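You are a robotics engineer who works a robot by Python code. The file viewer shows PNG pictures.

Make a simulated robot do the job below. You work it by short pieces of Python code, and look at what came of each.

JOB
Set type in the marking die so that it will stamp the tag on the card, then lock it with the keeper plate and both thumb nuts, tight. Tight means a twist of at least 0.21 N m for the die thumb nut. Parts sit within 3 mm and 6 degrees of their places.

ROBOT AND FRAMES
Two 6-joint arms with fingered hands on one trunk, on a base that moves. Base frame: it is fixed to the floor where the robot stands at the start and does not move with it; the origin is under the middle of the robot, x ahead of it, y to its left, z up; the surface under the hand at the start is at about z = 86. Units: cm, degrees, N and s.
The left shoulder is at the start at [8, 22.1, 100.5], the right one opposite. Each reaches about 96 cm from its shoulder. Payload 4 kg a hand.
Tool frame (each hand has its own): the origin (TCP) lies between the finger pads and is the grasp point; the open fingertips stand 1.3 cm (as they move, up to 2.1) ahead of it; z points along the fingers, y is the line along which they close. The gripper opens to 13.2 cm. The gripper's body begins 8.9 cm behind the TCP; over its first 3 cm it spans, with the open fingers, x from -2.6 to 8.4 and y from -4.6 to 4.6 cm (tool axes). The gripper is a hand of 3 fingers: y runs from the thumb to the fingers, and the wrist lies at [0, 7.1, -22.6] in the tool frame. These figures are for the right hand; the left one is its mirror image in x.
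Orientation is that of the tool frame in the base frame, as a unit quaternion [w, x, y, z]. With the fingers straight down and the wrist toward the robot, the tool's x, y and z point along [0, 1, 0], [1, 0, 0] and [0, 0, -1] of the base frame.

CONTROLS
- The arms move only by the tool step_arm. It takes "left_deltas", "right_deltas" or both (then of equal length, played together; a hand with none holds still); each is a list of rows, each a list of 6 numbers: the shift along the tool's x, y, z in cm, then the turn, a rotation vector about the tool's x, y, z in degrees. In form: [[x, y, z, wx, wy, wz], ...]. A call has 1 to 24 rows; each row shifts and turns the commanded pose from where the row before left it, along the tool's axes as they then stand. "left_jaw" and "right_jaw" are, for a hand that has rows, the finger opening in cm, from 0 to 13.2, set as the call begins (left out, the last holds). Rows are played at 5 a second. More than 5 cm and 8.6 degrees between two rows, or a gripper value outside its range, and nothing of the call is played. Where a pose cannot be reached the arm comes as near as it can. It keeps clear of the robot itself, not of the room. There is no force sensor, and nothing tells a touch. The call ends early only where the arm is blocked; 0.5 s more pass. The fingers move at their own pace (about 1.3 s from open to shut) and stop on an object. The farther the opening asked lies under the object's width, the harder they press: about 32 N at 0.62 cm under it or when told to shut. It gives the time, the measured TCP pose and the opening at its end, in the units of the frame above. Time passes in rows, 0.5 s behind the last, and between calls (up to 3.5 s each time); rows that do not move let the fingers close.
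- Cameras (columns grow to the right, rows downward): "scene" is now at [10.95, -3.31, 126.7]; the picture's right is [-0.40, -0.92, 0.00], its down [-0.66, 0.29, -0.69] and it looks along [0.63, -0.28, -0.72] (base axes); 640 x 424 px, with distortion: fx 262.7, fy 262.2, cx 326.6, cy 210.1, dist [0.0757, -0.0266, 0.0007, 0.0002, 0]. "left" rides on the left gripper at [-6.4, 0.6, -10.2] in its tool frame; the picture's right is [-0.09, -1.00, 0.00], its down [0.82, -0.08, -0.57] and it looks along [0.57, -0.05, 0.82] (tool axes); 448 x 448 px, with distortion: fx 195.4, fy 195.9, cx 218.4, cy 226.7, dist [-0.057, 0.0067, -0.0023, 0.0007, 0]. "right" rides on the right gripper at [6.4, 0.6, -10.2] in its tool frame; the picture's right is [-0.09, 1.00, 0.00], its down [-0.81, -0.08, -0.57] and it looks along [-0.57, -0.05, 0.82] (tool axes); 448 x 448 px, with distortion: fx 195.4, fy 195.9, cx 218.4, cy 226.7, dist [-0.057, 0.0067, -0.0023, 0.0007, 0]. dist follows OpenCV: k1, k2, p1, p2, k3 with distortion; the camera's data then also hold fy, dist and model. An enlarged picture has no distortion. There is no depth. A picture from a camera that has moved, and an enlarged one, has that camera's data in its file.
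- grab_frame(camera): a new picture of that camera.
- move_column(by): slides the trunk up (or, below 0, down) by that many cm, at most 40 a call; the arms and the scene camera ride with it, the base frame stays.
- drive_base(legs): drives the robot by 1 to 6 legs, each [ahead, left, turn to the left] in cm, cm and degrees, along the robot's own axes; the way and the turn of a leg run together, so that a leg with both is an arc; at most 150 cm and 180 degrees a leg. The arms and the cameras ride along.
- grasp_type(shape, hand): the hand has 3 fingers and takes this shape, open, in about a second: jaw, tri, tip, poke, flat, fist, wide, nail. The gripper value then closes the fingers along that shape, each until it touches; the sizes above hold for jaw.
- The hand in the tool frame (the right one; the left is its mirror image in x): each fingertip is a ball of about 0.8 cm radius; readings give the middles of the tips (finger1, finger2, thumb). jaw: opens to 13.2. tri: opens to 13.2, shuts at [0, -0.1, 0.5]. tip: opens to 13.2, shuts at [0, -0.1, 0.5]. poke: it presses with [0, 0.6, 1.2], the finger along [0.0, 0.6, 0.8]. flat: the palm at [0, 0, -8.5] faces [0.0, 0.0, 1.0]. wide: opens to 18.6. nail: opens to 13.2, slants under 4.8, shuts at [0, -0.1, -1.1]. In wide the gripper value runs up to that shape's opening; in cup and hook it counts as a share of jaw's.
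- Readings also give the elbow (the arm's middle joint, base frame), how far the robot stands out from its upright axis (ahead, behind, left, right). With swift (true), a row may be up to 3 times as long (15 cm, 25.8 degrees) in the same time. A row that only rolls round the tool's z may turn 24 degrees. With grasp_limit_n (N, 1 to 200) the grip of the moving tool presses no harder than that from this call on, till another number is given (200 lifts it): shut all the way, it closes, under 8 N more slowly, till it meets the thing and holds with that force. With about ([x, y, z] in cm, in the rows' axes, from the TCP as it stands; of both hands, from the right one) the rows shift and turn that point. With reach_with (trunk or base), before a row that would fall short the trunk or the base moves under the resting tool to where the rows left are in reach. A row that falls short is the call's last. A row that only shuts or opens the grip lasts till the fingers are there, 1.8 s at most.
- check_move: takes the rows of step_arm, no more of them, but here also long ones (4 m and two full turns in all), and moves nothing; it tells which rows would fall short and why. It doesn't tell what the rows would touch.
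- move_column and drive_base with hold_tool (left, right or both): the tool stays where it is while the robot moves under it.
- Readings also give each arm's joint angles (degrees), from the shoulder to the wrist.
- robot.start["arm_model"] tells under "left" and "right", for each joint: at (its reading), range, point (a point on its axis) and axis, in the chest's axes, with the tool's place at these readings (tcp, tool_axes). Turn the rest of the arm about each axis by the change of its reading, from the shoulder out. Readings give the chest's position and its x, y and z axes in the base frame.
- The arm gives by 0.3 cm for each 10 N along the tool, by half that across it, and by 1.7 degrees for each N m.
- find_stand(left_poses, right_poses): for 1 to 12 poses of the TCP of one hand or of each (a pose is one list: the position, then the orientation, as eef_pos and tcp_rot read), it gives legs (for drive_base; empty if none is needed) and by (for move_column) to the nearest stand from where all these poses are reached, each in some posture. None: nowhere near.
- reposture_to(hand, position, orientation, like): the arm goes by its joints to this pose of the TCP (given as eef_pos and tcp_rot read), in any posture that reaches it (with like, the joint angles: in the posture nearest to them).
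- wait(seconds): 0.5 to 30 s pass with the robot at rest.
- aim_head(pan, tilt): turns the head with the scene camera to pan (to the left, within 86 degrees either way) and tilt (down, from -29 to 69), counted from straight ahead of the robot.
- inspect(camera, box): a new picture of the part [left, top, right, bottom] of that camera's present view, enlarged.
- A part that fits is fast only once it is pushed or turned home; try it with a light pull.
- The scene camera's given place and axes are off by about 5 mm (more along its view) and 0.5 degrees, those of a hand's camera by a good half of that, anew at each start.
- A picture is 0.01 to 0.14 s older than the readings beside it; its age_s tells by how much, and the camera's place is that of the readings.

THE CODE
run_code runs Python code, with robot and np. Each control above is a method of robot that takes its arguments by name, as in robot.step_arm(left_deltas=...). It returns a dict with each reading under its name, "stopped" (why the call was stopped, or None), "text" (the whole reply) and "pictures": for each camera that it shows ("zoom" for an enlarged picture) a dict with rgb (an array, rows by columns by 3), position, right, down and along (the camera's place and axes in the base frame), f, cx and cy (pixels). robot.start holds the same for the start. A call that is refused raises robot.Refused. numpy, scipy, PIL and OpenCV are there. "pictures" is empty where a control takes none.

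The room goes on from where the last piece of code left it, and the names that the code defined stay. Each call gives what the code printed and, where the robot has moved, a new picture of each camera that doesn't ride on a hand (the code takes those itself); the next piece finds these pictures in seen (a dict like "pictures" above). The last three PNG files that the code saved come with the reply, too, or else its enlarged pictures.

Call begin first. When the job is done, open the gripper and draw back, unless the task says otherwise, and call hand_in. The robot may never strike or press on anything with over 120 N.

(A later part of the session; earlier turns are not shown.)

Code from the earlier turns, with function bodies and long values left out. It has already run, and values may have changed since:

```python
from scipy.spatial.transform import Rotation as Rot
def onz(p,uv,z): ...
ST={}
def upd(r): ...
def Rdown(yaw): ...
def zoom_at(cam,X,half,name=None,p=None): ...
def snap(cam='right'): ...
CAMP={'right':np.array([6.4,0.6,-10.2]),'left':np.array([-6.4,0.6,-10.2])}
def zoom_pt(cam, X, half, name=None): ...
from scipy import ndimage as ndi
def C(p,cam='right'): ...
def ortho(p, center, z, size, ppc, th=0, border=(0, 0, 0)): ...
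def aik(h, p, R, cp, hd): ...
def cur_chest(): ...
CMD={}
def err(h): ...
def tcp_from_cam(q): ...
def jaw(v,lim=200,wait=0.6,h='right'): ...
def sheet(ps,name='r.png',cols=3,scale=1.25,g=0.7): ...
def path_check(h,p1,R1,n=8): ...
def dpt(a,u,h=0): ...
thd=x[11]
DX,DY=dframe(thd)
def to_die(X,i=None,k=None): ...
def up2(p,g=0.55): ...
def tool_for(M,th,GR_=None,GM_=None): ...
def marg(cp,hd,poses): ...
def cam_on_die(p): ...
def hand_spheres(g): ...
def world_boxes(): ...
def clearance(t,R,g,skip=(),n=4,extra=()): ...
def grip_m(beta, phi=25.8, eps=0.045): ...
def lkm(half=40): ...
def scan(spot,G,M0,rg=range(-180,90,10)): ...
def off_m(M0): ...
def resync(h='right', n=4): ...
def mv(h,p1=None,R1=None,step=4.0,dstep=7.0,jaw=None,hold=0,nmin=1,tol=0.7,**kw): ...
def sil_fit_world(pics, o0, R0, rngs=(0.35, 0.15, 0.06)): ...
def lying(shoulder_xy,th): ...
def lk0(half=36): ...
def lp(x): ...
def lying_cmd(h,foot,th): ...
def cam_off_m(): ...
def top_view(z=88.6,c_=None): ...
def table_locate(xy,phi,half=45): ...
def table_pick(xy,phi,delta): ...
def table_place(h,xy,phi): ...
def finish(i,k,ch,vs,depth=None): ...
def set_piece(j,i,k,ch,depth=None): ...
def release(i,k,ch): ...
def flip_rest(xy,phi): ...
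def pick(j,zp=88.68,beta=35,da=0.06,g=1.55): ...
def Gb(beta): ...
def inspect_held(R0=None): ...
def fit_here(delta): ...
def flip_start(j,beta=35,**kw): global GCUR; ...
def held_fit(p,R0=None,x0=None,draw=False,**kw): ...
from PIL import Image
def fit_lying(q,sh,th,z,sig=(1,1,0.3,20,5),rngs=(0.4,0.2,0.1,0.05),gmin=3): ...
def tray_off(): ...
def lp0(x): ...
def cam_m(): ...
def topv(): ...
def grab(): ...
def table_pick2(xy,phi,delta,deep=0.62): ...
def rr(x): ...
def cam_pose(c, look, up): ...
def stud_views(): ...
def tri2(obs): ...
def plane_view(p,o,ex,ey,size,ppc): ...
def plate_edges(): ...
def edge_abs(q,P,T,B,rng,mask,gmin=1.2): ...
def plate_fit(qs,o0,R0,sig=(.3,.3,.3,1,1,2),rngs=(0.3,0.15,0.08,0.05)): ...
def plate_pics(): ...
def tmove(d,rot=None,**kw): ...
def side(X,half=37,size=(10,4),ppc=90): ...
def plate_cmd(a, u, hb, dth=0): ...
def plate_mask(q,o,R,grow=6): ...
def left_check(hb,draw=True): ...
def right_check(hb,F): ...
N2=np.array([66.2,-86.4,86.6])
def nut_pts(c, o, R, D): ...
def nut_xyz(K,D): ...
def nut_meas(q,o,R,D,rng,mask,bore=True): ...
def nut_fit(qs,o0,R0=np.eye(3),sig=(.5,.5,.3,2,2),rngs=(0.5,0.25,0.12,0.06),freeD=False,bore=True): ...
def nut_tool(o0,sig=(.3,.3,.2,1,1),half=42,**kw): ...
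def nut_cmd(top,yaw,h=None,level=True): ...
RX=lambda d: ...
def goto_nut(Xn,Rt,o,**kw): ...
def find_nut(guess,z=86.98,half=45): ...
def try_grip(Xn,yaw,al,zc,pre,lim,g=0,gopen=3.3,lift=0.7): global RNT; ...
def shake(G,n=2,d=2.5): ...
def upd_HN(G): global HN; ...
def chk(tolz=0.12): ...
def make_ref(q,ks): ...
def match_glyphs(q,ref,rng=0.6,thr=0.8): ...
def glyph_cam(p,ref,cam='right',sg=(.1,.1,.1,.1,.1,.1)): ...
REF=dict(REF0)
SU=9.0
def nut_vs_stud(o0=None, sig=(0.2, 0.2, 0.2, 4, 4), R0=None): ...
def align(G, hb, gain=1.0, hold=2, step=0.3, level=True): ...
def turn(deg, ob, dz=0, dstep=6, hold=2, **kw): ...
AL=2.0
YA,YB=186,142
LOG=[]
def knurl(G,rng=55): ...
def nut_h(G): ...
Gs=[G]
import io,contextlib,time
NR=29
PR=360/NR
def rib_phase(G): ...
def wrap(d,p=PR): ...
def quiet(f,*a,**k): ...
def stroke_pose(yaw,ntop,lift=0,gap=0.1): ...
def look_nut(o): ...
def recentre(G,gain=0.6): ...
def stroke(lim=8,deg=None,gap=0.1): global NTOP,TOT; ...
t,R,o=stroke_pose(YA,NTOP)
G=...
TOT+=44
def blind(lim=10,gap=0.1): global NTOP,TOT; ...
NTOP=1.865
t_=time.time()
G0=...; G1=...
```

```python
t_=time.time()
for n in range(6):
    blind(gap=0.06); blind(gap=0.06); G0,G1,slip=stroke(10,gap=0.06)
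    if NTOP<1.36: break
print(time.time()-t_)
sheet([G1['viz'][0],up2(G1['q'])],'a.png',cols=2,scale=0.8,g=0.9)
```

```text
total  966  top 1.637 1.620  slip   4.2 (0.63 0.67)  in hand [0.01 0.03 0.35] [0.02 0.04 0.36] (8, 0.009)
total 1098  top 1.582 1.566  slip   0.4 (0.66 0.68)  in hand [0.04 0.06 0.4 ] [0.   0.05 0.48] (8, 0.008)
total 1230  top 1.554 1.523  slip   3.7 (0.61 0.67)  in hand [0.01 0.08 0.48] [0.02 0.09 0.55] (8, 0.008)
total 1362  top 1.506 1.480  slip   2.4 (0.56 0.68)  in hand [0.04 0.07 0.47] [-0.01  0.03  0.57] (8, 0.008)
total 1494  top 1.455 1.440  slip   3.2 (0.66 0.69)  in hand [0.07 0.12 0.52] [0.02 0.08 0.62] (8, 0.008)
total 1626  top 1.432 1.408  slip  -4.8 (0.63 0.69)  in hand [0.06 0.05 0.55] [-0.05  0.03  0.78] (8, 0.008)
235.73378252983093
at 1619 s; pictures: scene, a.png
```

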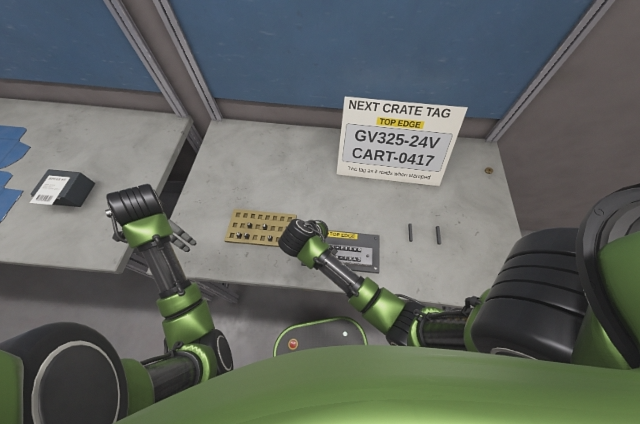

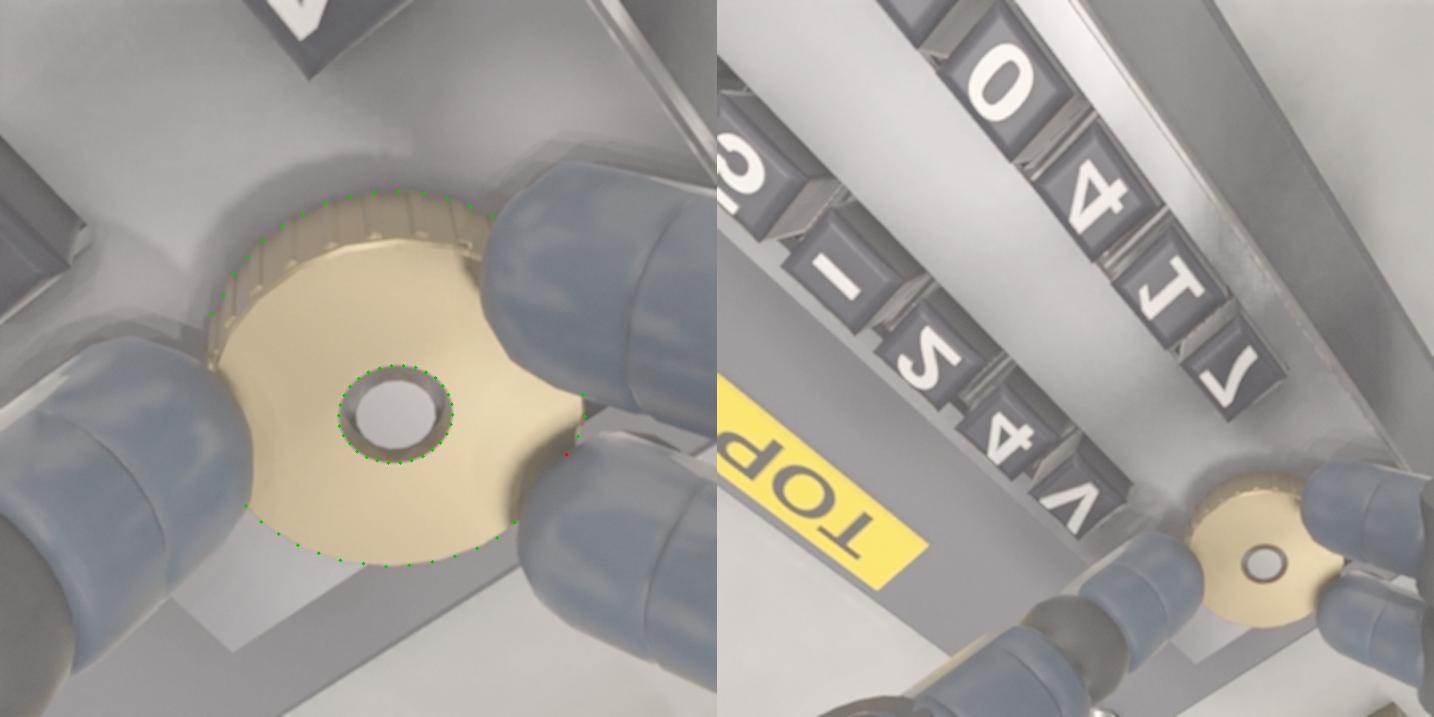

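```python
mv('right',CMD['right'][0]+[0,0,5],step=1)
upd(robot.grasp_type(shape='nail',hand='right')); print(jaw(3.1))
NB=-0.03; YA,YB=180,143
def stroke_pose(yaw,ntop,lift=0,gap=0.1):
    zn=max(NB-1.28,NB+gap-(ntop-0.4)); R=Rdown(yaw)@RX(-AL); o=np.array([0,0.1,zn]); return dpt(0,SU,ntop+lift)-R@o,R,o
t,R,o=stroke_pose(YA,NTOP,1.5,0.0); mv('right',t,R,step=1,hold=2); G=look_nut(o+[0,0,1.5]); print(G['o'],G['h']); recentre(G,1.0)
t,R,o=stroke_pose(YA,NTOP,0,0.0); mv('right',t,R,step=0.4,hold=2); G=look_nut(o); print(G['o'],G['h'],o); recentre(G,0.6)
for n in range(4):
    G0,G1,slip=stroke(10,gap=0.0)
sheet([G0['viz'][0],G1['viz'][0],up2(G0['q']),up2(G1['q'])],'a.png',cols=2,scale=0.8,g=0.9)
```

```text
(3.07, [[1.16, 2.43, -1.07], [-1.28, 2.3, -1.12], [0.01, -2.48, -1.22]])
[-0.049 -0.027  0.357] 1.4399260076704063
[ 0.05   0.104 -0.98 ] 1.4172601450149198 [ 0.    0.1  -1.05]
total 1663  top 1.407 1.417  slip   1.8 (0.68 0.66)  in hand [ 0.02  0.09 -1.03] [-0.18  0.15 -0.94] (7, 0.01)
total 1700  top 1.412 1.419  slip  -4.4 (0.69 0.61)  in hand [ 0.11  0.14 -1.1 ] [-0.04  0.16 -1.04] (7, 0.01)
total 1737  top 1.411 1.416  slip  -2.3 (0.68 0.65)  in hand [ 0.1   0.16 -1.1 ] [-0.03  0.15 -1.05] (7, 0.01)
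total 1774  top 1.413 1.414  slip  -1.8 (0.68 0.65)  in hand [ 0.13  0.13 -1.09] [-0.01  0.1  -0.93] (7, 0.01)
at 1649 s; pictures: scene, a.png
```

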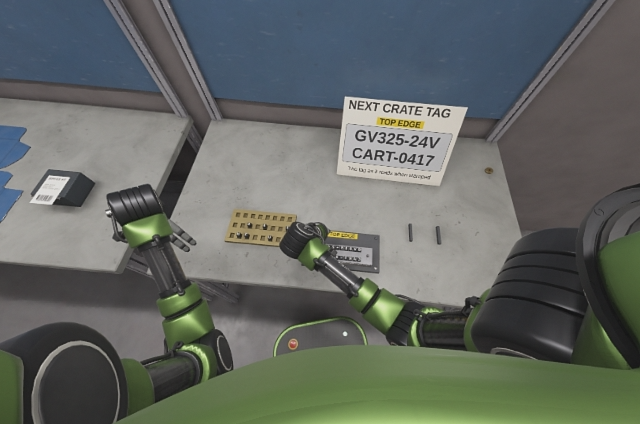

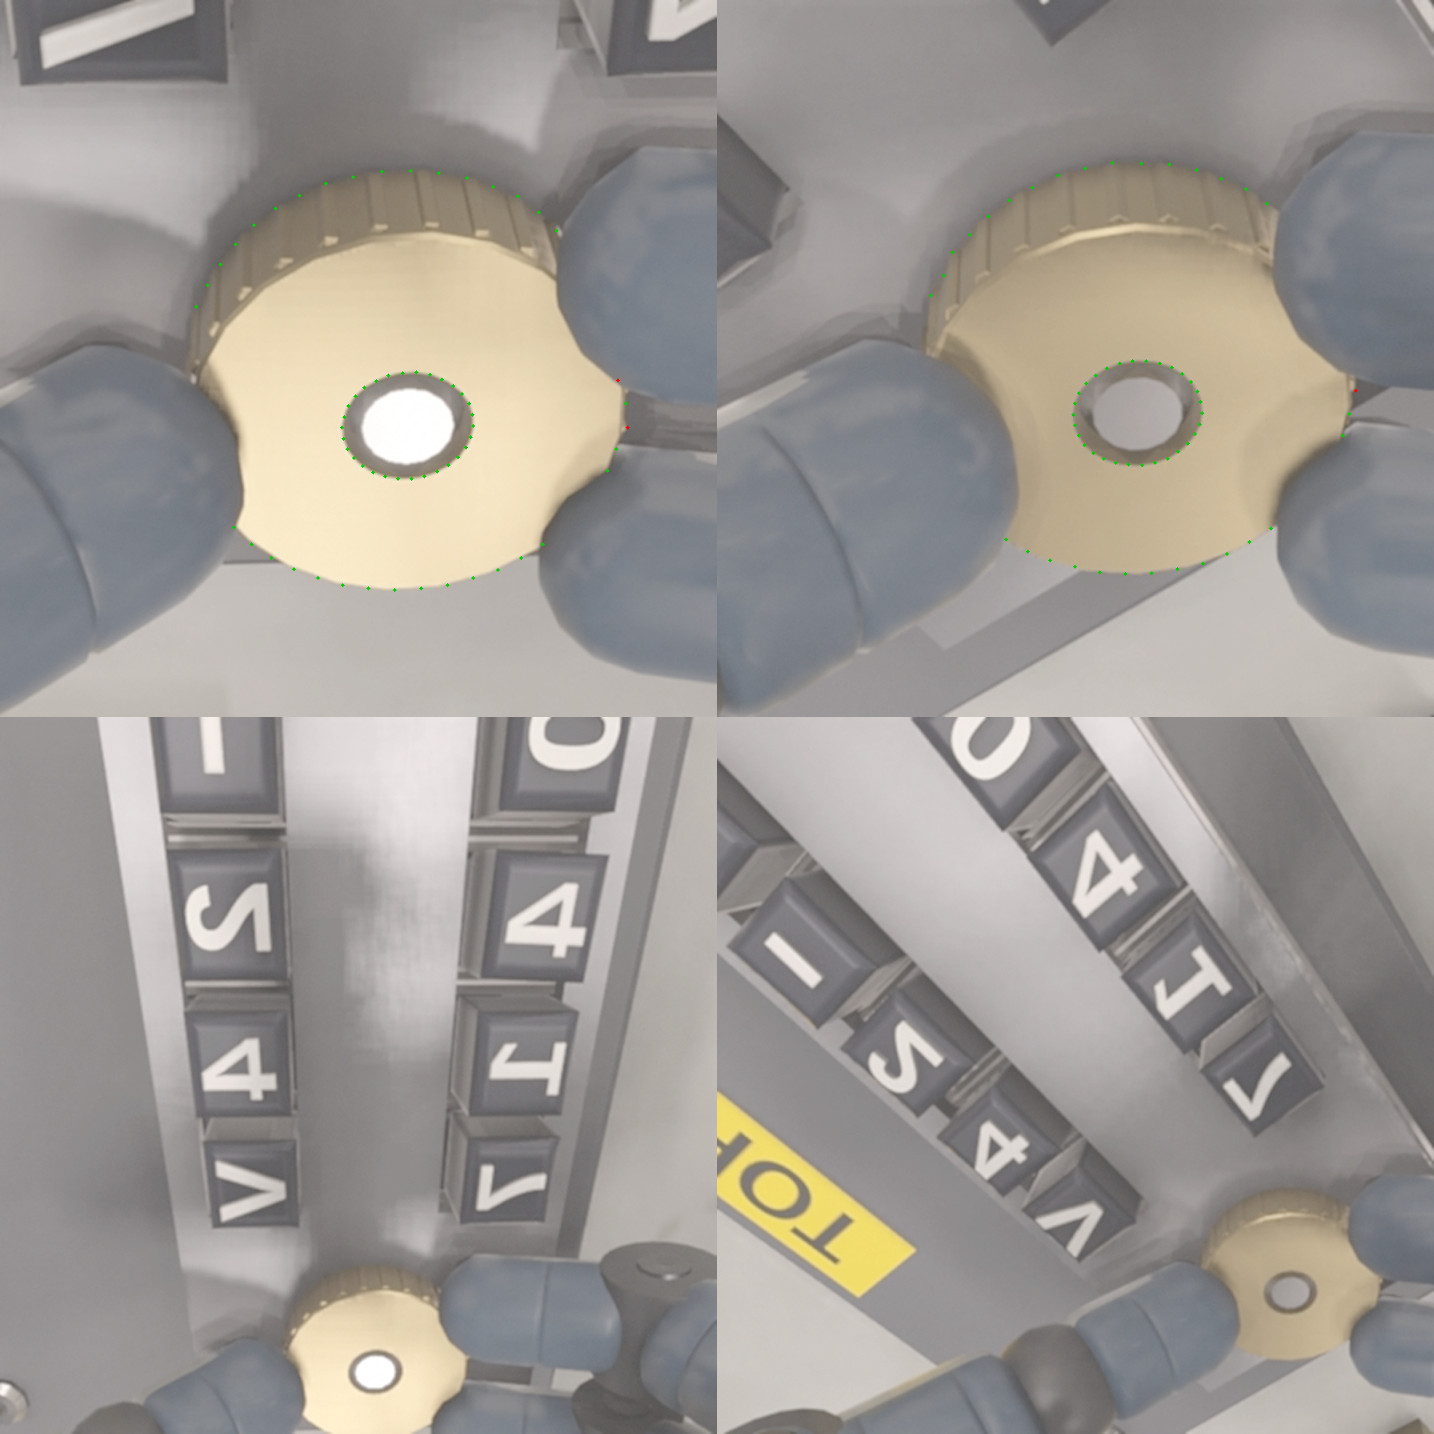

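```python
mv('right',CMD['right'][0]+[0,0,5],step=1)
for th_,b_,M_ in ((thd-80,42,dpt(2,17,0)),(thd-70,42,dpt(2,17,0)),(thd-60,42,dpt(0,17,0))):
    t,R=tool_for(M_,th_,Gb(b_)); print(to_die(t+R@CAMP['right']),clearance(t,R,3.0,n=3)); print(path_check('right',t+[0,0,5],R,3).round(0), aik('right',t,R,*cur_chest())[0].round(0))
```

```text
[-9.178 17.656  4.706] [('thumb1', 'stud', 0.65), ('thumb2', 'stud', 0.65), ('thumb1', 'dieblock', 0.67)]
[[ -41.   -4.    0.  105.  -38.  -97.  -99.]
 [ -44.   -4.    0.  104.  -41. -102.  -68.]
 [ -50.   -3.    0.  100.  -40. -108.  -35.]
 [ -54.    2.    0.   93.  -36. -112.   -1.]] [ -54.    3.    0.   83.  -35. -105.    4.]
[-9.122 15.705  4.706] [('thumb1', 'stud', 0.16), ('thumb2', 'stud', 0.16), ('thumb1', 'dieblock', 0.54)]
[[ -41.   -4.    0.  105.  -38.  -97.  -99.]
 [ -44.   -5.    0.  105.  -40. -100.  -71.]
 [ -48.   -4.    0.  103.  -40. -103.  -42.]
 [ -53.   -2.    0.   97.  -39. -106.  -10.]] [-53.  -1.   0.  88. -37. -99.  -5.]
[-10.728  13.793   4.706] [('thumb1', 'stud', -0.0), ('thumb2', 'stud', -0.0), ('thumb1', 'dieblock', 0.46)]
[[ -41.   -4.    0.  105.  -38.  -97.  -99.]
 [ -44.   -6.    0.  106.  -39.  -98.  -74.]
 [ -49.   -7.    0.  106.  -39.  -99.  -46.]
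 [ -55.   -6.    0.  101.  -39. -100.  -17.]] [-55.  -5.   0.  92. -39. -94. -12.]
at 1651 s; pictures: scene
```

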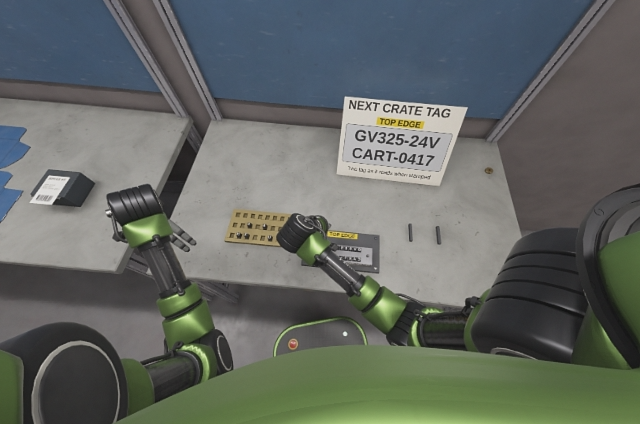

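```python
for th_,b_,M_ in ((thd-70,42,dpt(-7.5,12,0)),(thd-55,42,dpt(-7,14,0)),(thd-40,42,dpt(-7.5,12,0))):
    t,R=tool_for(M_,th_,Gb(b_)); print(to_die(t+R@CAMP['right']),clearance(t,R,5.0,n=3)); print(path_check('right',t+[0,0,5],R,3).round(0), aik('right',t,R,*cur_chest())[0].round(0))
```

```text
[-18.622  10.705   4.706] [('thumb0', 'diebase', 1.37), ('thumb0', 'table', 1.89), ('thumb1', 'diebase', 2.76)]
[[ -41.   -4.    0.  105.  -38.  -97.  -99.]
 [ -47.   -9.    0.  110.  -40. -102.  -69.]
 [ -56.  -13.    0.  111.  -39. -108.  -35.]
 [ -67.  -13.    0.  108.  -36. -114.    1.]] [ -67.  -12.    0.   99.  -34. -107.    6.]
[-17.408   9.87    4.706] [('thumb0', 'diebase', 0.68), ('thumb1', 'diebase', 1.79), ('thumb0', 'dieblock', 1.83)]
[[ -41.   -4.    0.  105.  -38.  -97.  -99.]
 [ -46.   -9.    0.  110.  -38.  -98.  -73.]
 [ -54.  -14.    0.  112.  -39. -100.  -44.]
 [ -65.  -15.    0.  109.  -39. -103.  -13.]] [-65. -14.   0. 100. -38. -96.  -8.]
[-16.485   5.317   4.706] [('thumb0', 'diebase', 0.65), ('thumb0', 'dieblock', 1.56), ('thumb1', 'diebase', 1.63)]
[[-41.  -4.   0. 105. -38. -97. -99.]
 [-44. -11.   0. 112. -37. -95. -79.]
 [-50. -18.   0. 115. -37. -91. -55.]
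 [-61. -23.   0. 115. -39. -89. -27.]] [-61. -22.   0. 106. -39. -83. -22.]
at 1651 s; pictures: none, as the robot has not moved
```

```python
t,R=tool_for(dpt(-7.5,12,0),thd-65,Gb(42))
mv('right',t+[0,0,6],R,jaw=5.5,grasp_limit_n=200,dstep=6); mv('right',t,R,step=1.5,hold=3)
pa=C(zoom_pt('right',dpt(0,8.5,0.6),37)); pb=C(zoom_pt('right',dpt(0,2,0.6),90)); print(to_die(pa['position']))
im=plane_view(pa,dpt(-1.465,8.7,0.6),-DY,np.array([0,0,-1.]),(5.6,5.6),160)
sheet([im,up2(pb)],'a.png',cols=2,scale=1,g=0.8)
```

```text
[-18.42    9.756   4.245]
at 1655 s; pictures: scene, a.png
```

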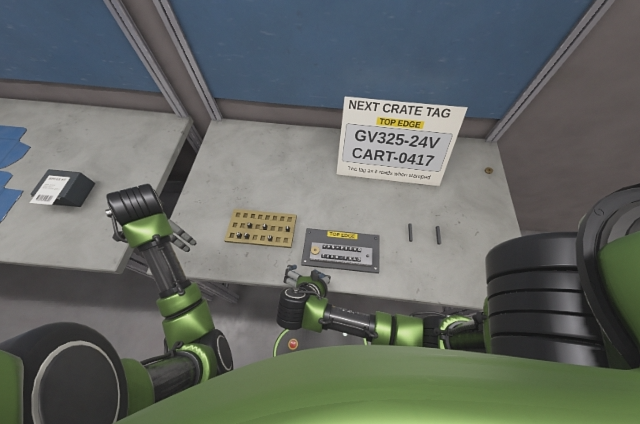

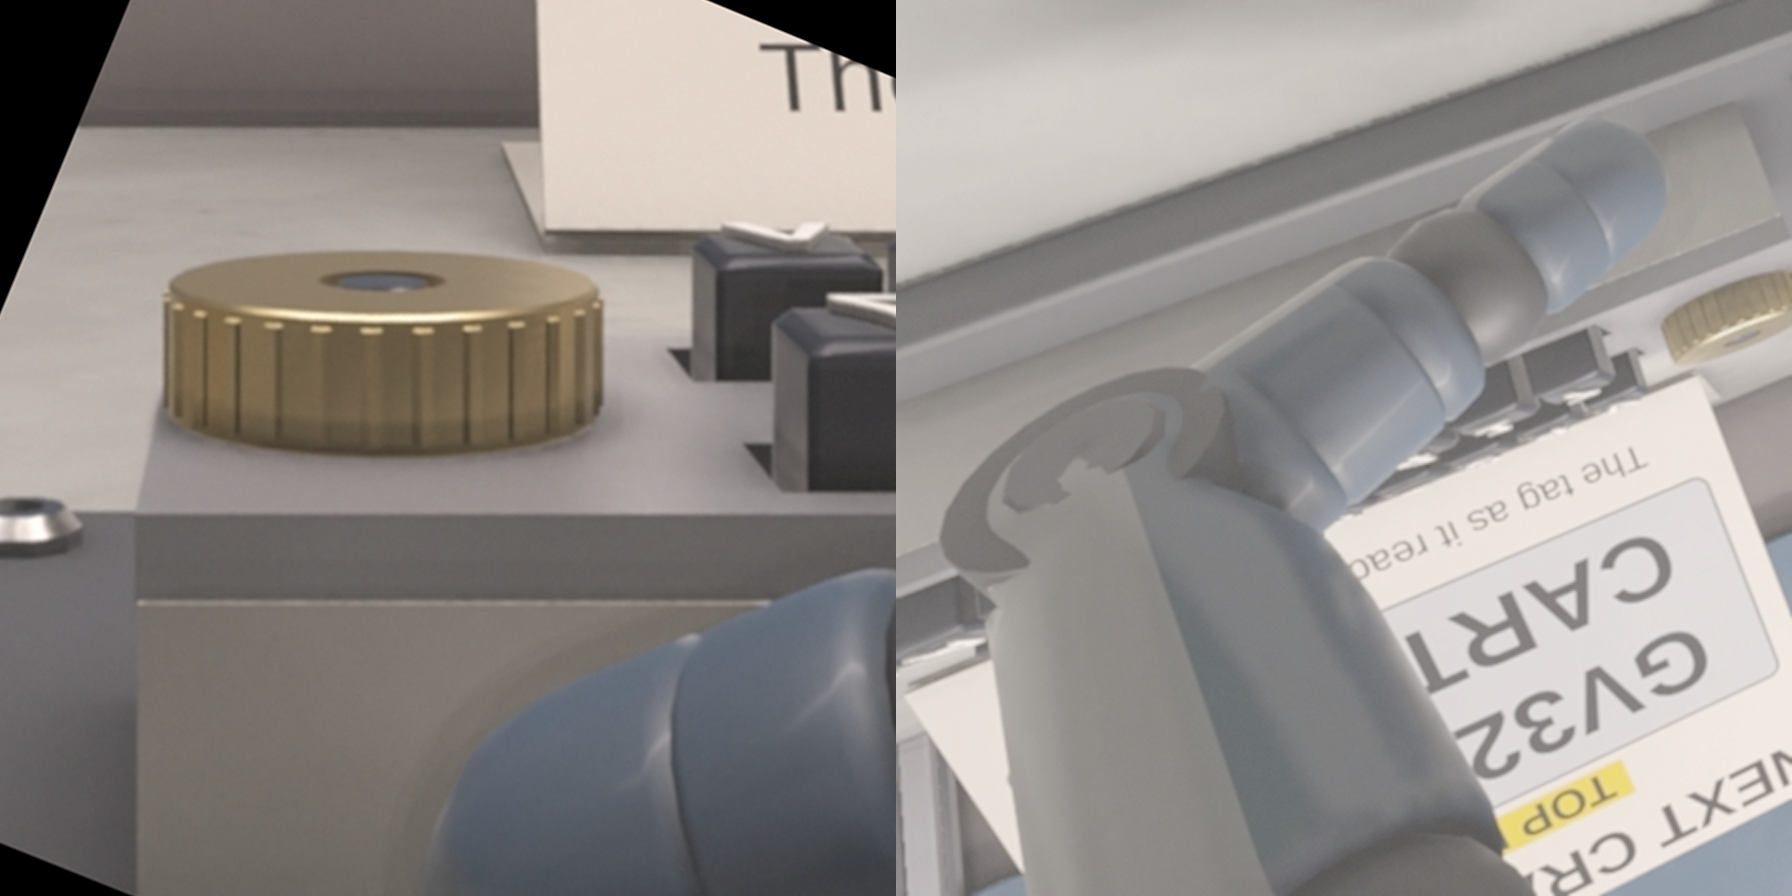

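```python
mv('right',CMD['right'][0]+[0,0,7],step=2)
PT=0.5
def stroke_pose(yaw,ntop,lift=0,gap=0.1):
    zn=max(NB-1.28,NB+gap-(ntop-PT)); R=Rdown(yaw)@RX(-AL); o=np.array([0,0.1,zn]); return dpt(0,SU,ntop+lift)-R@o,R,o
def true_yaw():
    p=zoom_pt('right',dpt(0,SU*0.5,1.5),95); q=glyph_cam(p,REF,sg=(.15,.15,.15,.1,.1,3)); t,R=tcp_from_cam(q)
    return np.degrees(Rot.from_matrix(R@CMD['right'][1].T).as_rotvec())[2]
NTOP=1.41; YA=174
t,R,o=stroke_pose(YA,NTOP,4,0.0); mv('right',t,R,dstep=6,jaw=3.1,grasp_limit_n=200)
t,R,o=stroke_pose(YA,NTOP,1.5,0.0); mv('right',t,R,step=1,hold=2); G=look_nut(o+[0,0,1.5]); recentre(G,1.0)
t,R,o=stroke_pose(YA,NTOP,0,0.03); mv('right',t,R,step=0.4,hold=2); G=look_nut(o); print(G['o'],G['h'],o); recentre(G,0.8)
mv('right',t,R,hold=1)
def world_phase(G): return wrap(G['ph'][0]+G['yaw'])
def report(tag):
    G=look_nut(o); print('%-8s yaw %.2f  twist %.2f (reading %.2f)  nut angle %.2f  top %.3f'%(tag,G['yaw'],true_yaw(),err('right')[5],world_phase(G),G['h']),G['o'].round(2),np.array(ST['right_fingertips'])[:,1:].round(2).tolist()); return G
G=report('open'); vz=[]
print(jaw(0,lim=22,wait=0)); G=report('shut'); vz+=G['viz']
for d in (3,3,3,4):
    turn(-d,o,hold=0); G=report('turn')
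vz+=G['viz']
jaw(3.1,lim=22,wait=0); G=report('open')
sheet(vz,'a.png',cols=2,scale=0.8,g=0.9)
```

```text
[ 0.051  0.061 -0.856] 1.4274275915768069 [ 0.    0.1  -0.91]
open     yaw 173.50  twist -0.50 (reading -0.58)  nut angle -4.30  top 1.425 [ 0.03  0.13 -0.9 ] [[2.32, -1.12], [2.41, -1.1], [-2.38, -1.24]]
(1.97, [[1.22, 1.94, -0.99], [-1.28, 1.82, -0.99], [-0.02, -1.51, -1.53]])
shut     yaw 173.60  twist -0.43 (reading -0.33)  nut angle -4.30  top 1.419 [ 0.04  0.13 -0.83] [[1.94, -0.99], [1.82, -0.99], [-1.51, -1.53]]
turn     yaw 171.25  twist 0.24 (reading 0.24)  nut angle -5.12  top 1.419 [ 0.07  0.11 -0.81] [[1.94, -0.99], [1.82, -0.99], [-1.51, -1.53]]
turn     yaw 168.37  twist 0.42 (reading 0.39)  nut angle 4.71  top 1.423 [ 0.06  0.12 -0.8 ] [[1.94, -0.99], [1.82, -0.99], [-1.51, -1.53]]
turn     yaw 165.38  twist 0.42 (reading 0.46)  nut angle 3.34  top 1.428 [ 0.09  0.12 -0.81] [[1.94, -0.99], [1.82, -0.99], [-1.51, -1.53]]
turn     yaw 161.39  twist 0.40 (reading 0.45)  nut angle 1.37  top 1.411 [ 0.08  0.12 -0.77] [[1.94, -0.99], [1.87, -1.02], [-1.51, -1.53]]
open     yaw 160.75  twist -0.21 (reading -0.22)  nut angle 1.93  top 1.432 [ 0.08  0.21 -0.95] [[2.49, -0.95], [2.38, -0.95], [-2.38, -1.24]]
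at 1668 s; pictures: scene, a.png
```

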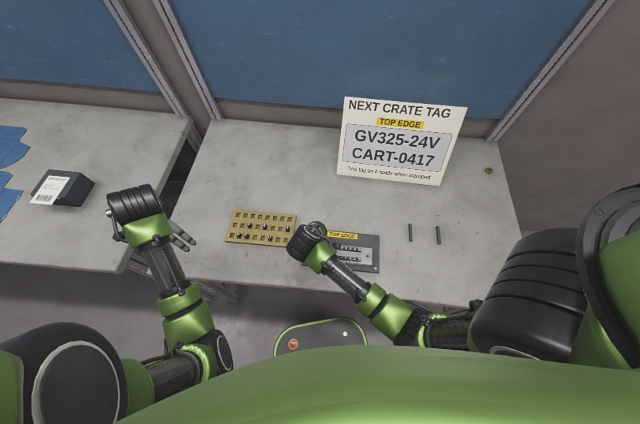

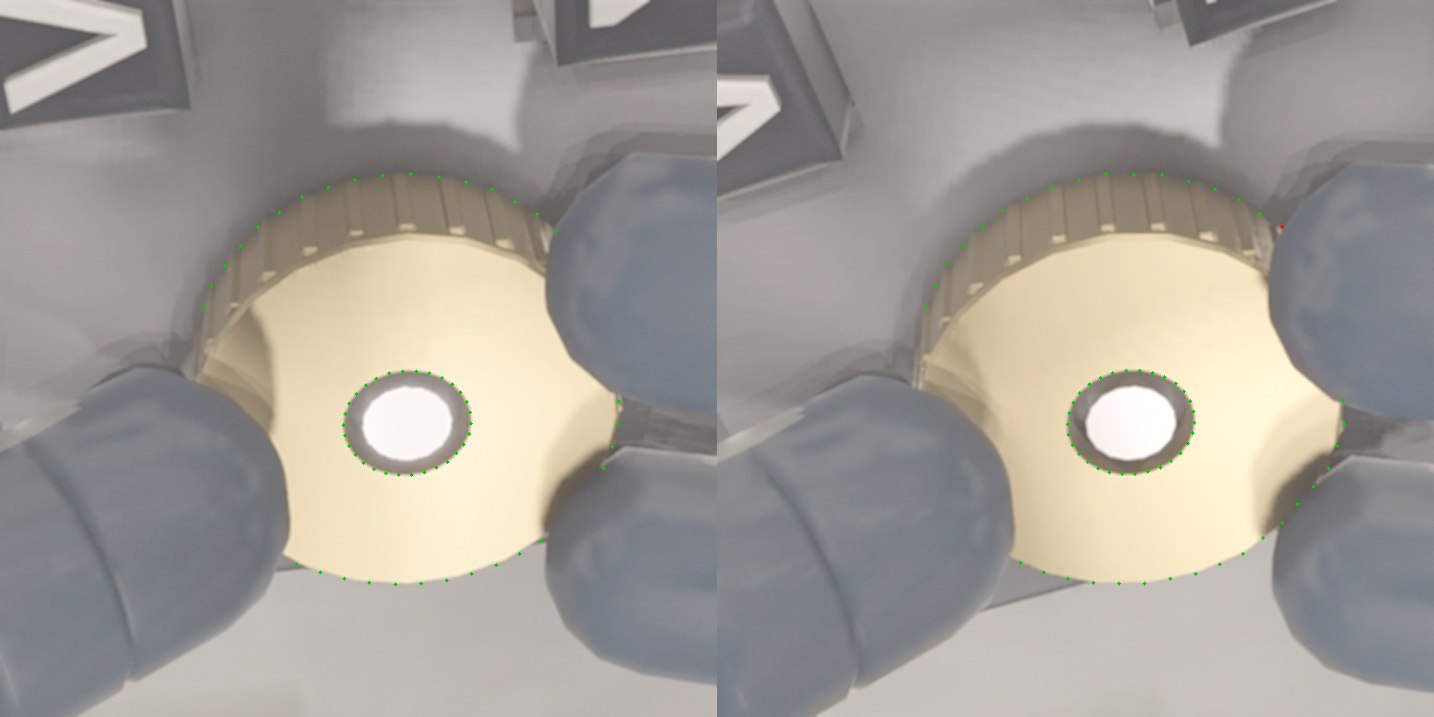

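```python
def firm(lim,steps=(3,3,3,4),grip=True):
    global o
    t,R,o=stroke_pose(YA,NTOP,0,0.03); mv('right',t,R,hold=1); G=report('start'); recentre(G,0.6); mv('right',t,R,hold=1)
    if grip: jaw(0,lim=lim,wait=0); G=report('shut')
    for d in steps: turn(-d,o,hold=0); G=report('turn')
    v=G['viz'][0]
    if grip: jaw(3.1,lim=lim,wait=0); G=report('open')
    return v
print('baseline, fingers open'); v0=firm(22,grip=False)
print('gripping'); v1=firm(24)
sheet([v0,v1],'a.png',cols=2,scale=0.8,g=0.9)
```

```text
baseline, fingers open
start    yaw 173.76  twist -0.28 (reading -0.32)  nut angle 2.13  top 1.427 [ 0.12  0.18 -0.92] [[2.32, -1.01], [2.3, -1.05], [-2.38, -1.24]]
turn     yaw 170.77  twist -0.23 (reading -0.17)  nut angle 1.96  top 1.424 [-0.06  0.11 -0.94] [[2.32, -1.01], [2.3, -1.05], [-2.38, -1.24]]
turn     yaw 167.81  twist -0.17 (reading -0.26)  nut angle 2.06  top 1.435 [-0.04  0.2  -0.84] [[2.32, -1.01], [2.3, -1.05], [-2.38, -1.24]]
turn     yaw 164.87  twist -0.09 (reading -0.11)  nut angle 1.89  top 1.428 [-0.02  0.14 -0.89] [[2.32, -1.01], [2.3, -1.05], [-2.38, -1.24]]
turn     yaw 160.86  twist -0.10 (reading 0.04)  nut angle 1.97  top 1.430 [-0.03  0.12 -0.97] [[2.32, -1.01], [2.3, -1.05], [-2.38, -1.24]]
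gripping
start    yaw 173.72  twist -0.29 (reading -0.32)  nut angle 2.05  top 1.434 [ 0.02  0.16 -0.9 ] [[2.32, -1.01], [2.3, -1.05], [-2.38, -1.24]]
shut     yaw 173.79  twist -0.21 (reading -0.25)  nut angle 2.11  top 1.421 [-0.    0.13 -0.92] [[1.94, -0.98], [1.76, -1.03], [-1.44, -1.49]]
turn     yaw 171.33  twist 0.33 (reading 0.24)  nut angle 0.07  top 1.426 [-0.    0.13 -0.91] [[1.94, -0.98], [1.76, -1.03], [-1.44, -1.49]]
turn     yaw 168.41  twist 0.48 (reading 0.31)  nut angle -2.73  top 1.413 [ 0.    0.13 -0.91] [[1.94, -0.98], [1.76, -1.03], [-1.44, -1.49]]
turn     yaw 165.48  twist 0.50 (reading 0.62)  nut angle -5.61  top 1.412 [-0.01  0.13 -0.89] [[1.94, -0.98], [1.76, -1.03], [-1.44, -1.49]]
turn     yaw 161.62  twist 0.69 (reading 0.61)  nut angle 3.20  top 1.425 [-0.01  0.13 -0.89] [[1.8, -0.97], [1.76, -1.03], [-1.44, -1.49]]
open     yaw 160.97  twist -0.03 (reading -0.06)  nut angle 3.68  top 1.430 [-0.05  0.11 -0.96] [[2.32, -1.09], [2.4, -1.17], [-2.45, -1.21]]
at 1679 s; pictures: scene, a.png
```

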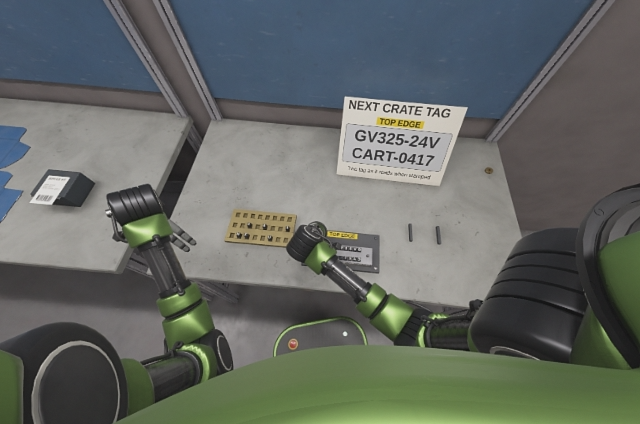

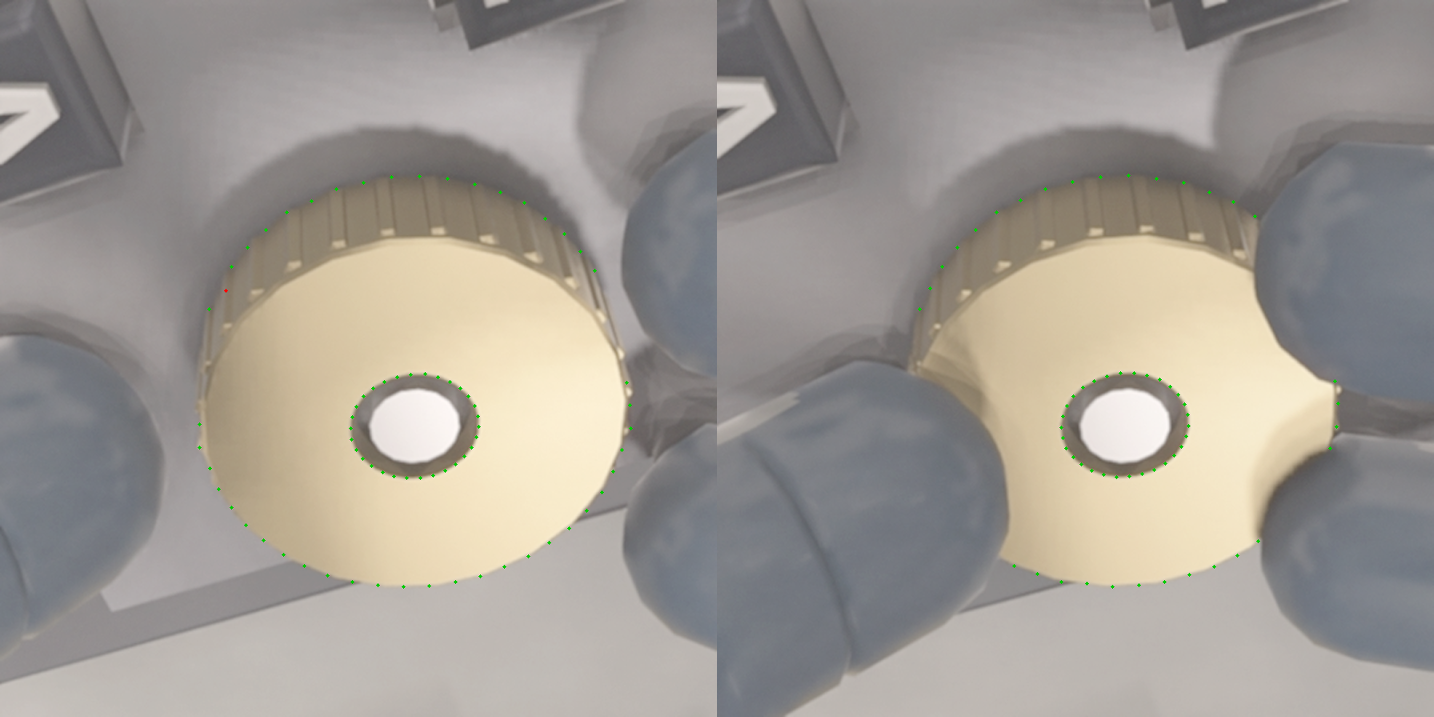

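```python
mv('right',CMD['right'][0]+[0,0,10],step=2)
mv('right',[33,-38,104],Rdown(140))
upd(robot.aim_head(pan=-55,tilt=58)); pa=snap('scene')
upd(robot.aim_head(pan=-85,tilt=62)); pb=snap('scene')
upd(robot.aim_head(pan=-40,tilt=45)); pc=snap('scene'); pz=zoom_at('scene',N2,45,p=pc)
Image.fromarray(np.vstack([np.hstack([pa['rgb'],pb['rgb']]),np.hstack([pc['rgb'],pz['rgb']])])).save('a.png')
print(ST['text'] if 'text' in ST else ST.keys())
```

```text
Traceback (most recent call last):
  File "code178", line 6, in <module>
    Image.fromarray(np.vstack([np.hstack([pa['rgb'],pb['rgb']]),np.hstack([pc['rgb'],pz['rgb']])])).save('a.png')
                                                                ~~~~~~~~~^^^^^^^^^^^^^^^^^^^^^^^
ValueError: all the input array dimensions except for the concatenation axis must match exactly, but along dimension 0, the array at index 0 has size 424 and the array at index 1 has size 422
at 1687 s; pictures: scene, 2333_zoom.png
```

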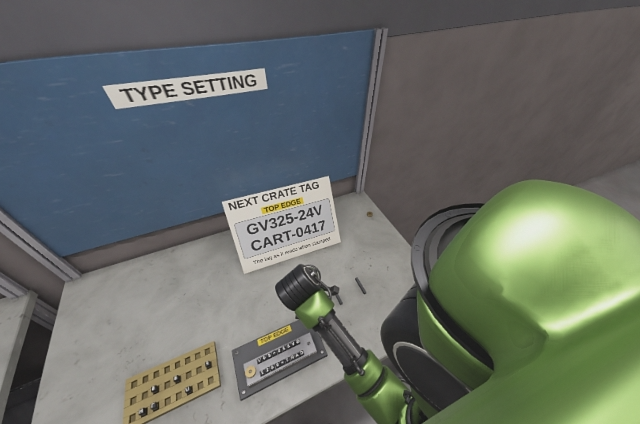

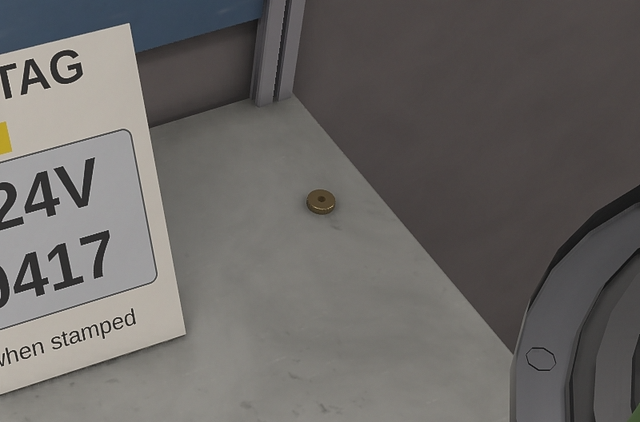

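```python
Image.fromarray(np.hstack([pa['rgb'],pb['rgb']])).save('a.png')
for uv in ((321,200),(295,96),(512,350),(270,104)): print(uv,onz(pz,np.array(uv,float),86.1 if uv[0]!=321 else 87)[0])
ps_=pc
for uv in ((215,423),(330,372),(375,345)): print(onz(pc,np.array(uv,float),86.1)[0])
print({k:v for k,v in ST.items() if not k.startswith(('left','right','pict','text'))})
```

```text
(321, 200) [ 67.111 -86.96   87.   ]
(295, 96) [ 82.625 -95.02   86.1  ]
(512, 350) [ 42.975 -91.222  86.1  ]
(270, 104) [ 82.929 -91.748  86.1  ]
[25.58  -3.728 86.1  ]
[ 19.798 -36.324  86.1  ]
[ 18.918 -52.846  86.1  ]
{'stopped': None, 'clock': 1686.5, 'trunk travel left (down, up)': [-77.7, 6.3], 'robot x, y, heading': [-9.82, -20.1, 9.8], 'stands out': [53.6, 29.0, 43.6, 31.6], 'chest position': [-9.73, -20.18, 152.47], 'chest axes': [[0.9853, 0.1708, -0.0014], [-0.1708, 0.9853, -0.0002], [0.0013, 0.0004, 1.0]], 'head pan, tilt': [-40.1, 45.0], 'taken': ''}
at 1687 s; pictures: a.png
```

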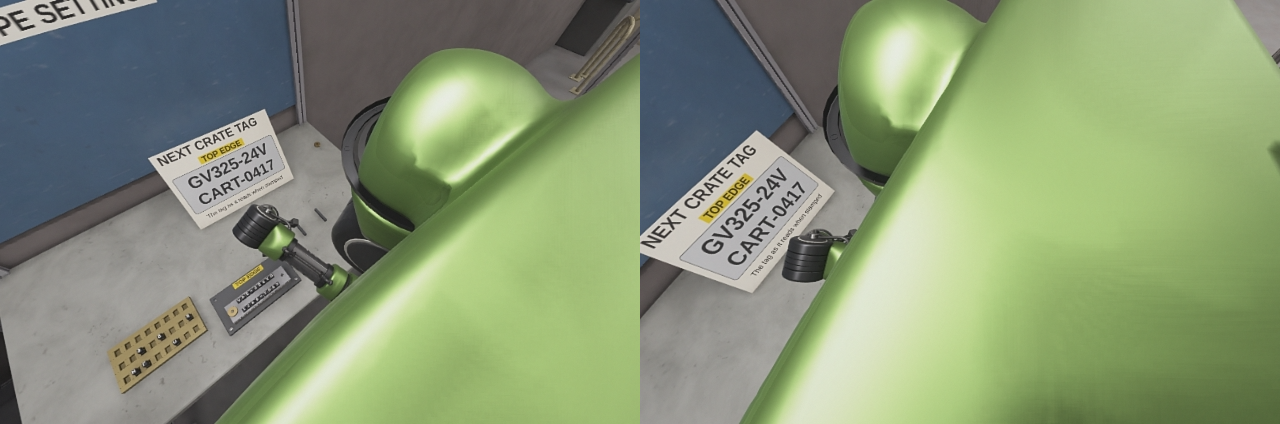

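```python
N2=np.array([66.7,-87.3,87.0]); SU=-9.0
res=[]
for bx in (-10,-6,-2,2):
  for by in (-38,-42,-46,-50,-54):
    for cz in (135,140,145,152.5):
      for hd in (-5,10):
        cp=np.array([bx+0.2,by,cz])
        m1=marg(cp,hd,[(dpt(0,SU,0.5),Rdown(y_)) for y_ in (168,206)]+[(dpt(0,SU,6),Rdown(206))])
        m2,y2=max((marg(cp,hd,[(N2+[0,0,z_],Rdown(y_)) for z_ in (-1,5)]),y_) for y_ in (110,130,150))
        res.append((round(min(m1,m2),1),round(m1),round(m2),y2,bx,by,cz,hd))
res.sort(reverse=True); print(*res[:14],sep='\n'); print([r_ for r_ in res if r_[4]<=-6][:6])
upd(robot.aim_head(pan=-15,tilt=62))
print(path_check('right',[14,-66,104],Rdown(30),4).round(0))
mv('right',[14,-66,104],Rdown(60),hold=2); pa=C(snap('right'))
Image.fromarray(np.hstack([up2(pa),ortho(pa,np.array([0,-60,0]),0,(179.2,179.2),5,0)])).save('a.png')
```

```text
(np.float64(26.4), 26, 39, 130, -2, -50, 152.5, 10)
(np.float64(26.3), 26, 43, 130, -2, -54, 152.5, 10)
(np.float64(26.0), 28, 26, 130, 2, -54, 152.5, -5)
(np.float64(24.5), 25, 41, 110, 2, -42, 152.5, 10)
(np.float64(24.3), 27, 24, 130, -2, -46, 152.5, 10)
(np.float64(23.7), 24, 24, 130, 2, -38, 152.5, 10)
(np.float64(23.2), 23, 46, 110, 2, -46, 152.5, 10)
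(np.float64(23.1), 28, 23, 130, 2, -50, 152.5, -5)
(np.float64(22.7), 23, 43, 110, 2, -54, 152.5, 10)
(np.float64(22.6), 23, 46, 110, 2, -50, 152.5, 10)
(np.float64(22.3), 22, 36, 130, -2, -46, 145, -5)
(np.float64(22.0), 22, 42, 130, -2, -54, 145, -5)
(np.float64(21.8), 22, 39, 130, -2, -50, 145, -5)
(np.float64(21.5), 21, 32, 130, -6, -46, 145, 10)
[(np.float64(21.5), 21, 32, 130, -6, -46, 145, 10), (np.float64(21.0), 21, 26, 130, -6, -42, 145, 10), (np.float64(20.6), 21, 39, 110, -6, -50, 145, 10), (np.float64(20.3), 20, 39, 110, -6, -54, 145, 10), (np.float64(19.3), 19, 39, 130, -6, -54, 140, -5), (np.float64(19.0), 19, 24, 130, -6, -50, 140, -5)]
[[  -6.  -14.    0.  130.  -32.  -90. -132.]
 [   5.  -19.    0.  134.  -38.  -98. -119.]
 [  21.  -21.    0.  135.  -41. -104. -110.]
 [  41.  -19.    0.  133.  -43. -110. -105.]
 [  60.  -12.    0.  128.  -45. -116. -100.]]
OFF [10.76  16.2    0.    -0.144 -0.083 45.288]
clock: 1689.3
left_eef_pos: [30.04, 24.14, 105.92]
left_tcp_rot: [0.001, 0.954, -0.299, 0.0]
left_finger_gap: 13.19
left_shape: jaw
left_fingertips: [[-1.23, 7.42, 0.54], [1.17, 7.41, 0.54], [0.0, -7.48, 0.35]]
left_joint angles: [15.9, -0.5, 0.0, 120.0, -18.5, -83.6, -154.5]
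left_elbow: [-2.52, 4.24, 115.12]
right_eef_pos: [24.76, -49.8, 104.0]
right_tcp_rot: [0.001, -0.133, 0.991, -0.001]
right_finger_gap: 3.15
right_shape: nail
right_fingertips: [[1.19, 2.32, -1.09], [-1.22, 2.4, -1.17], [0.05, -2.45, -1.21]]
right_joint angles: [16.5, -24.1, 0.0, 137.1, -36.7, -94.2, -121.0]
right_elbow: [-9.95, -39.1, 116.53]
right hand out of reach, approached as far as the arm can: row 6 (row 6: the arm would meet the robot's body; short by 2.6 cm and 6.0 degrees)
right joints allow a turn about the tool's z of: [30.0, 0.0]
trunk travel left (down, up): [-77.7, 6.3]
robot x, y, heading: [-9.82, -20.1, 9.8]
stands out: [53.6, 29.0, 43.5, 43.0]
chest position: [-9.78, -20.14, 152.48]
chest axes: [[0.9853, 0.1708, -0.0008], [-0.1708, 0.9853, -0.0002], [0.0008, 0.0003, 1.0]]
head pan, tilt: [-15.1, 61.9]
Traceback (most recent call last):
  File "code180", line 14, in <module>
    mv('right',[14,-66,104],Rdown(60),hold=2); pa=C(snap('right'))
    ~~^^^^^^^^^^^^^^^^^^^^^^^^^^^^^^^^^^^^^^^
  File "code73", line 16, in mv
    print('OFF',e); print(r['text']); sync(h); raise RuntimeError('move fell short')
                                               ^^^^^^^^^^^^^^^^^^^^^^^^^^^^^^^^^^^^^
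RuntimeError: move fell short
at 1689 s; pictures: scene
```

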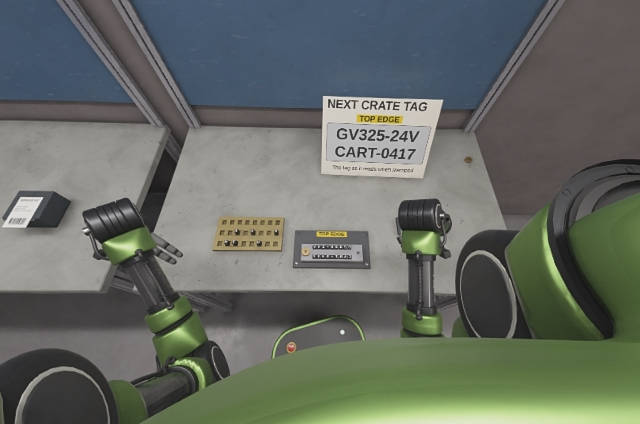

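```python
for tp,yaw in (([28,-72,104],100),([8,-86,104],70)):
    print(path_check('right',tp,Rdown(yaw),3).round(0)); mv('right',tp,Rdown(yaw),hold=1)
pa=C(snap('right'))
Image.fromarray(np.hstack([up2(pa),ortho(pa,np.array([20,-60,0]),0,(179.2,179.2),5,0)])).save('a.png')
```

```text
[[  16.  -24.    0.  137.  -37.  -94. -121.]
 [  33.  -18.    0.  133.  -31.  -88. -133.]
 [  45.  -11.    0.  126.  -26.  -85. -142.]
 [  54.   -2.    0.  118.  -22.  -82. -148.]]
OFF [-3.18  22.21  -0.02  -0.218 -0.134  5.401]
clock: 1689.8
left_eef_pos: [30.08, 24.14, 105.91]
left_tcp_rot: [0.001, 0.954, -0.299, -0.001]
left_finger_gap: 13.19
left_shape: jaw
left_fingertips: [[-1.23, 7.42, 0.54], [1.17, 7.41, 0.54], [0.0, -7.48, 0.35]]
left_joint angles: [15.9, -0.5, 0.0, 120.0, -18.5, -83.6, -154.5]
left_elbow: [-2.48, 4.37, 114.88]
right_eef_pos: [24.82, -49.79, 103.98]
right_tcp_rot: [0.001, -0.134, 0.991, -0.002]
right_finger_gap: 3.15
right_shape: nail
right_fingertips: [[1.19, 2.32, -1.09], [-1.22, 2.4, -1.17], [0.05, -2.45, -1.21]]
right_joint angles: [16.4, -24.1, 0.0, 137.0, -36.9, -94.2, -121.1]
right_elbow: [-9.95, -39.1, 116.53]
right hand out of reach, approached as far as the arm can: row 1 (row 1: the arm would meet the robot's body; short by 3.7 cm and 1.0 degrees)
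right joints allow a turn about the tool's z of: [30.0, 0.0]
trunk travel left (down, up): [-77.7, 6.3]
robot x, y, heading: [-9.82, -20.1, 9.8]
stands out: [53.6, 29.0, 43.5, 43.1]
chest position: [-9.74, -20.14, 152.48]
chest axes: [[0.9853, 0.1707, -0.0011], [-0.1707, 0.9853, -0.0001], [0.0011, 0.0003, 1.0]]
head pan, tilt: [-15.1, 61.9]
Traceback (most recent call last):
  File "code181", line 2, in <module>
    print(path_check('right',tp,Rdown(yaw),3).round(0)); mv('right',tp,Rdown(yaw),hold=1)
                                                         ~~^^^^^^^^^^^^^^^^^^^^^^^^^^^^^^
  File "code73", line 16, in mv
    print('OFF',e); print(r['text']); sync(h); raise RuntimeError('move fell short')
                                               ^^^^^^^^^^^^^^^^^^^^^^^^^^^^^^^^^^^^^
RuntimeError: move fell short
at 1690 s; pictures: scene
```

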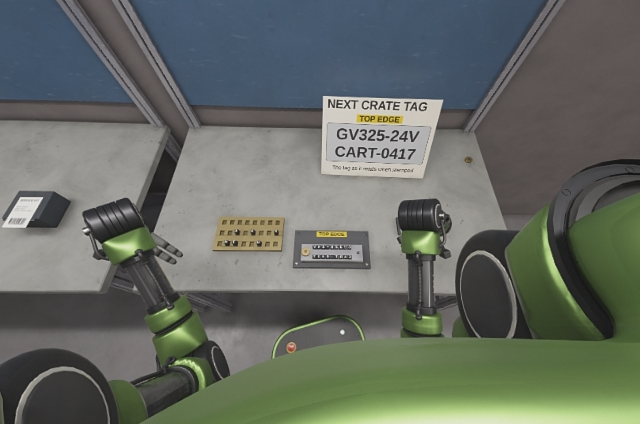

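```python
for tp,yaw in (([40,-50,104],120),([38,-75,104],100),([14,-94,104],70)):
    print(path_check('right',tp,Rdown(yaw),3).round(0)); mv('right',tp,Rdown(yaw),hold=1)
pa=C(snap('right'))
Image.fromarray(np.hstack([up2(pa),ortho(pa,np.array([20,-60,0]),0,(179.2,179.2),5,0)])).save('a.png')
```

```text
[[  16.  -24.    0.  137.  -37.  -94. -121.]
 [  16.  -16.    0.  131.  -36.  -94. -125.]
 [  15.   -9.    0.  125.  -34.  -92. -129.]
 [  15.   -2.    0.  118.  -32.  -90. -133.]]
[[  15.   -2.    0.  118.  -32.  -90. -133.]
 [  28.    0.    0.  115.  -29.  -87. -137.]
 [  39.    5.    0.  110.  -27.  -84. -140.]
 [  48.   12.    0.  101.  -26.  -82. -142.]]
[[  48.   12.    0.  101.  -26.  -82. -141.]
 [  60.   11.    0.  102.  -25.  -81. -143.]
 [  72.   13.    0.   99.  -24.  -80. -144.]
 [  82.   18.    0.   92.  -24.  -78. -144.]]
at 1697 s; pictures: scene, a.png
```

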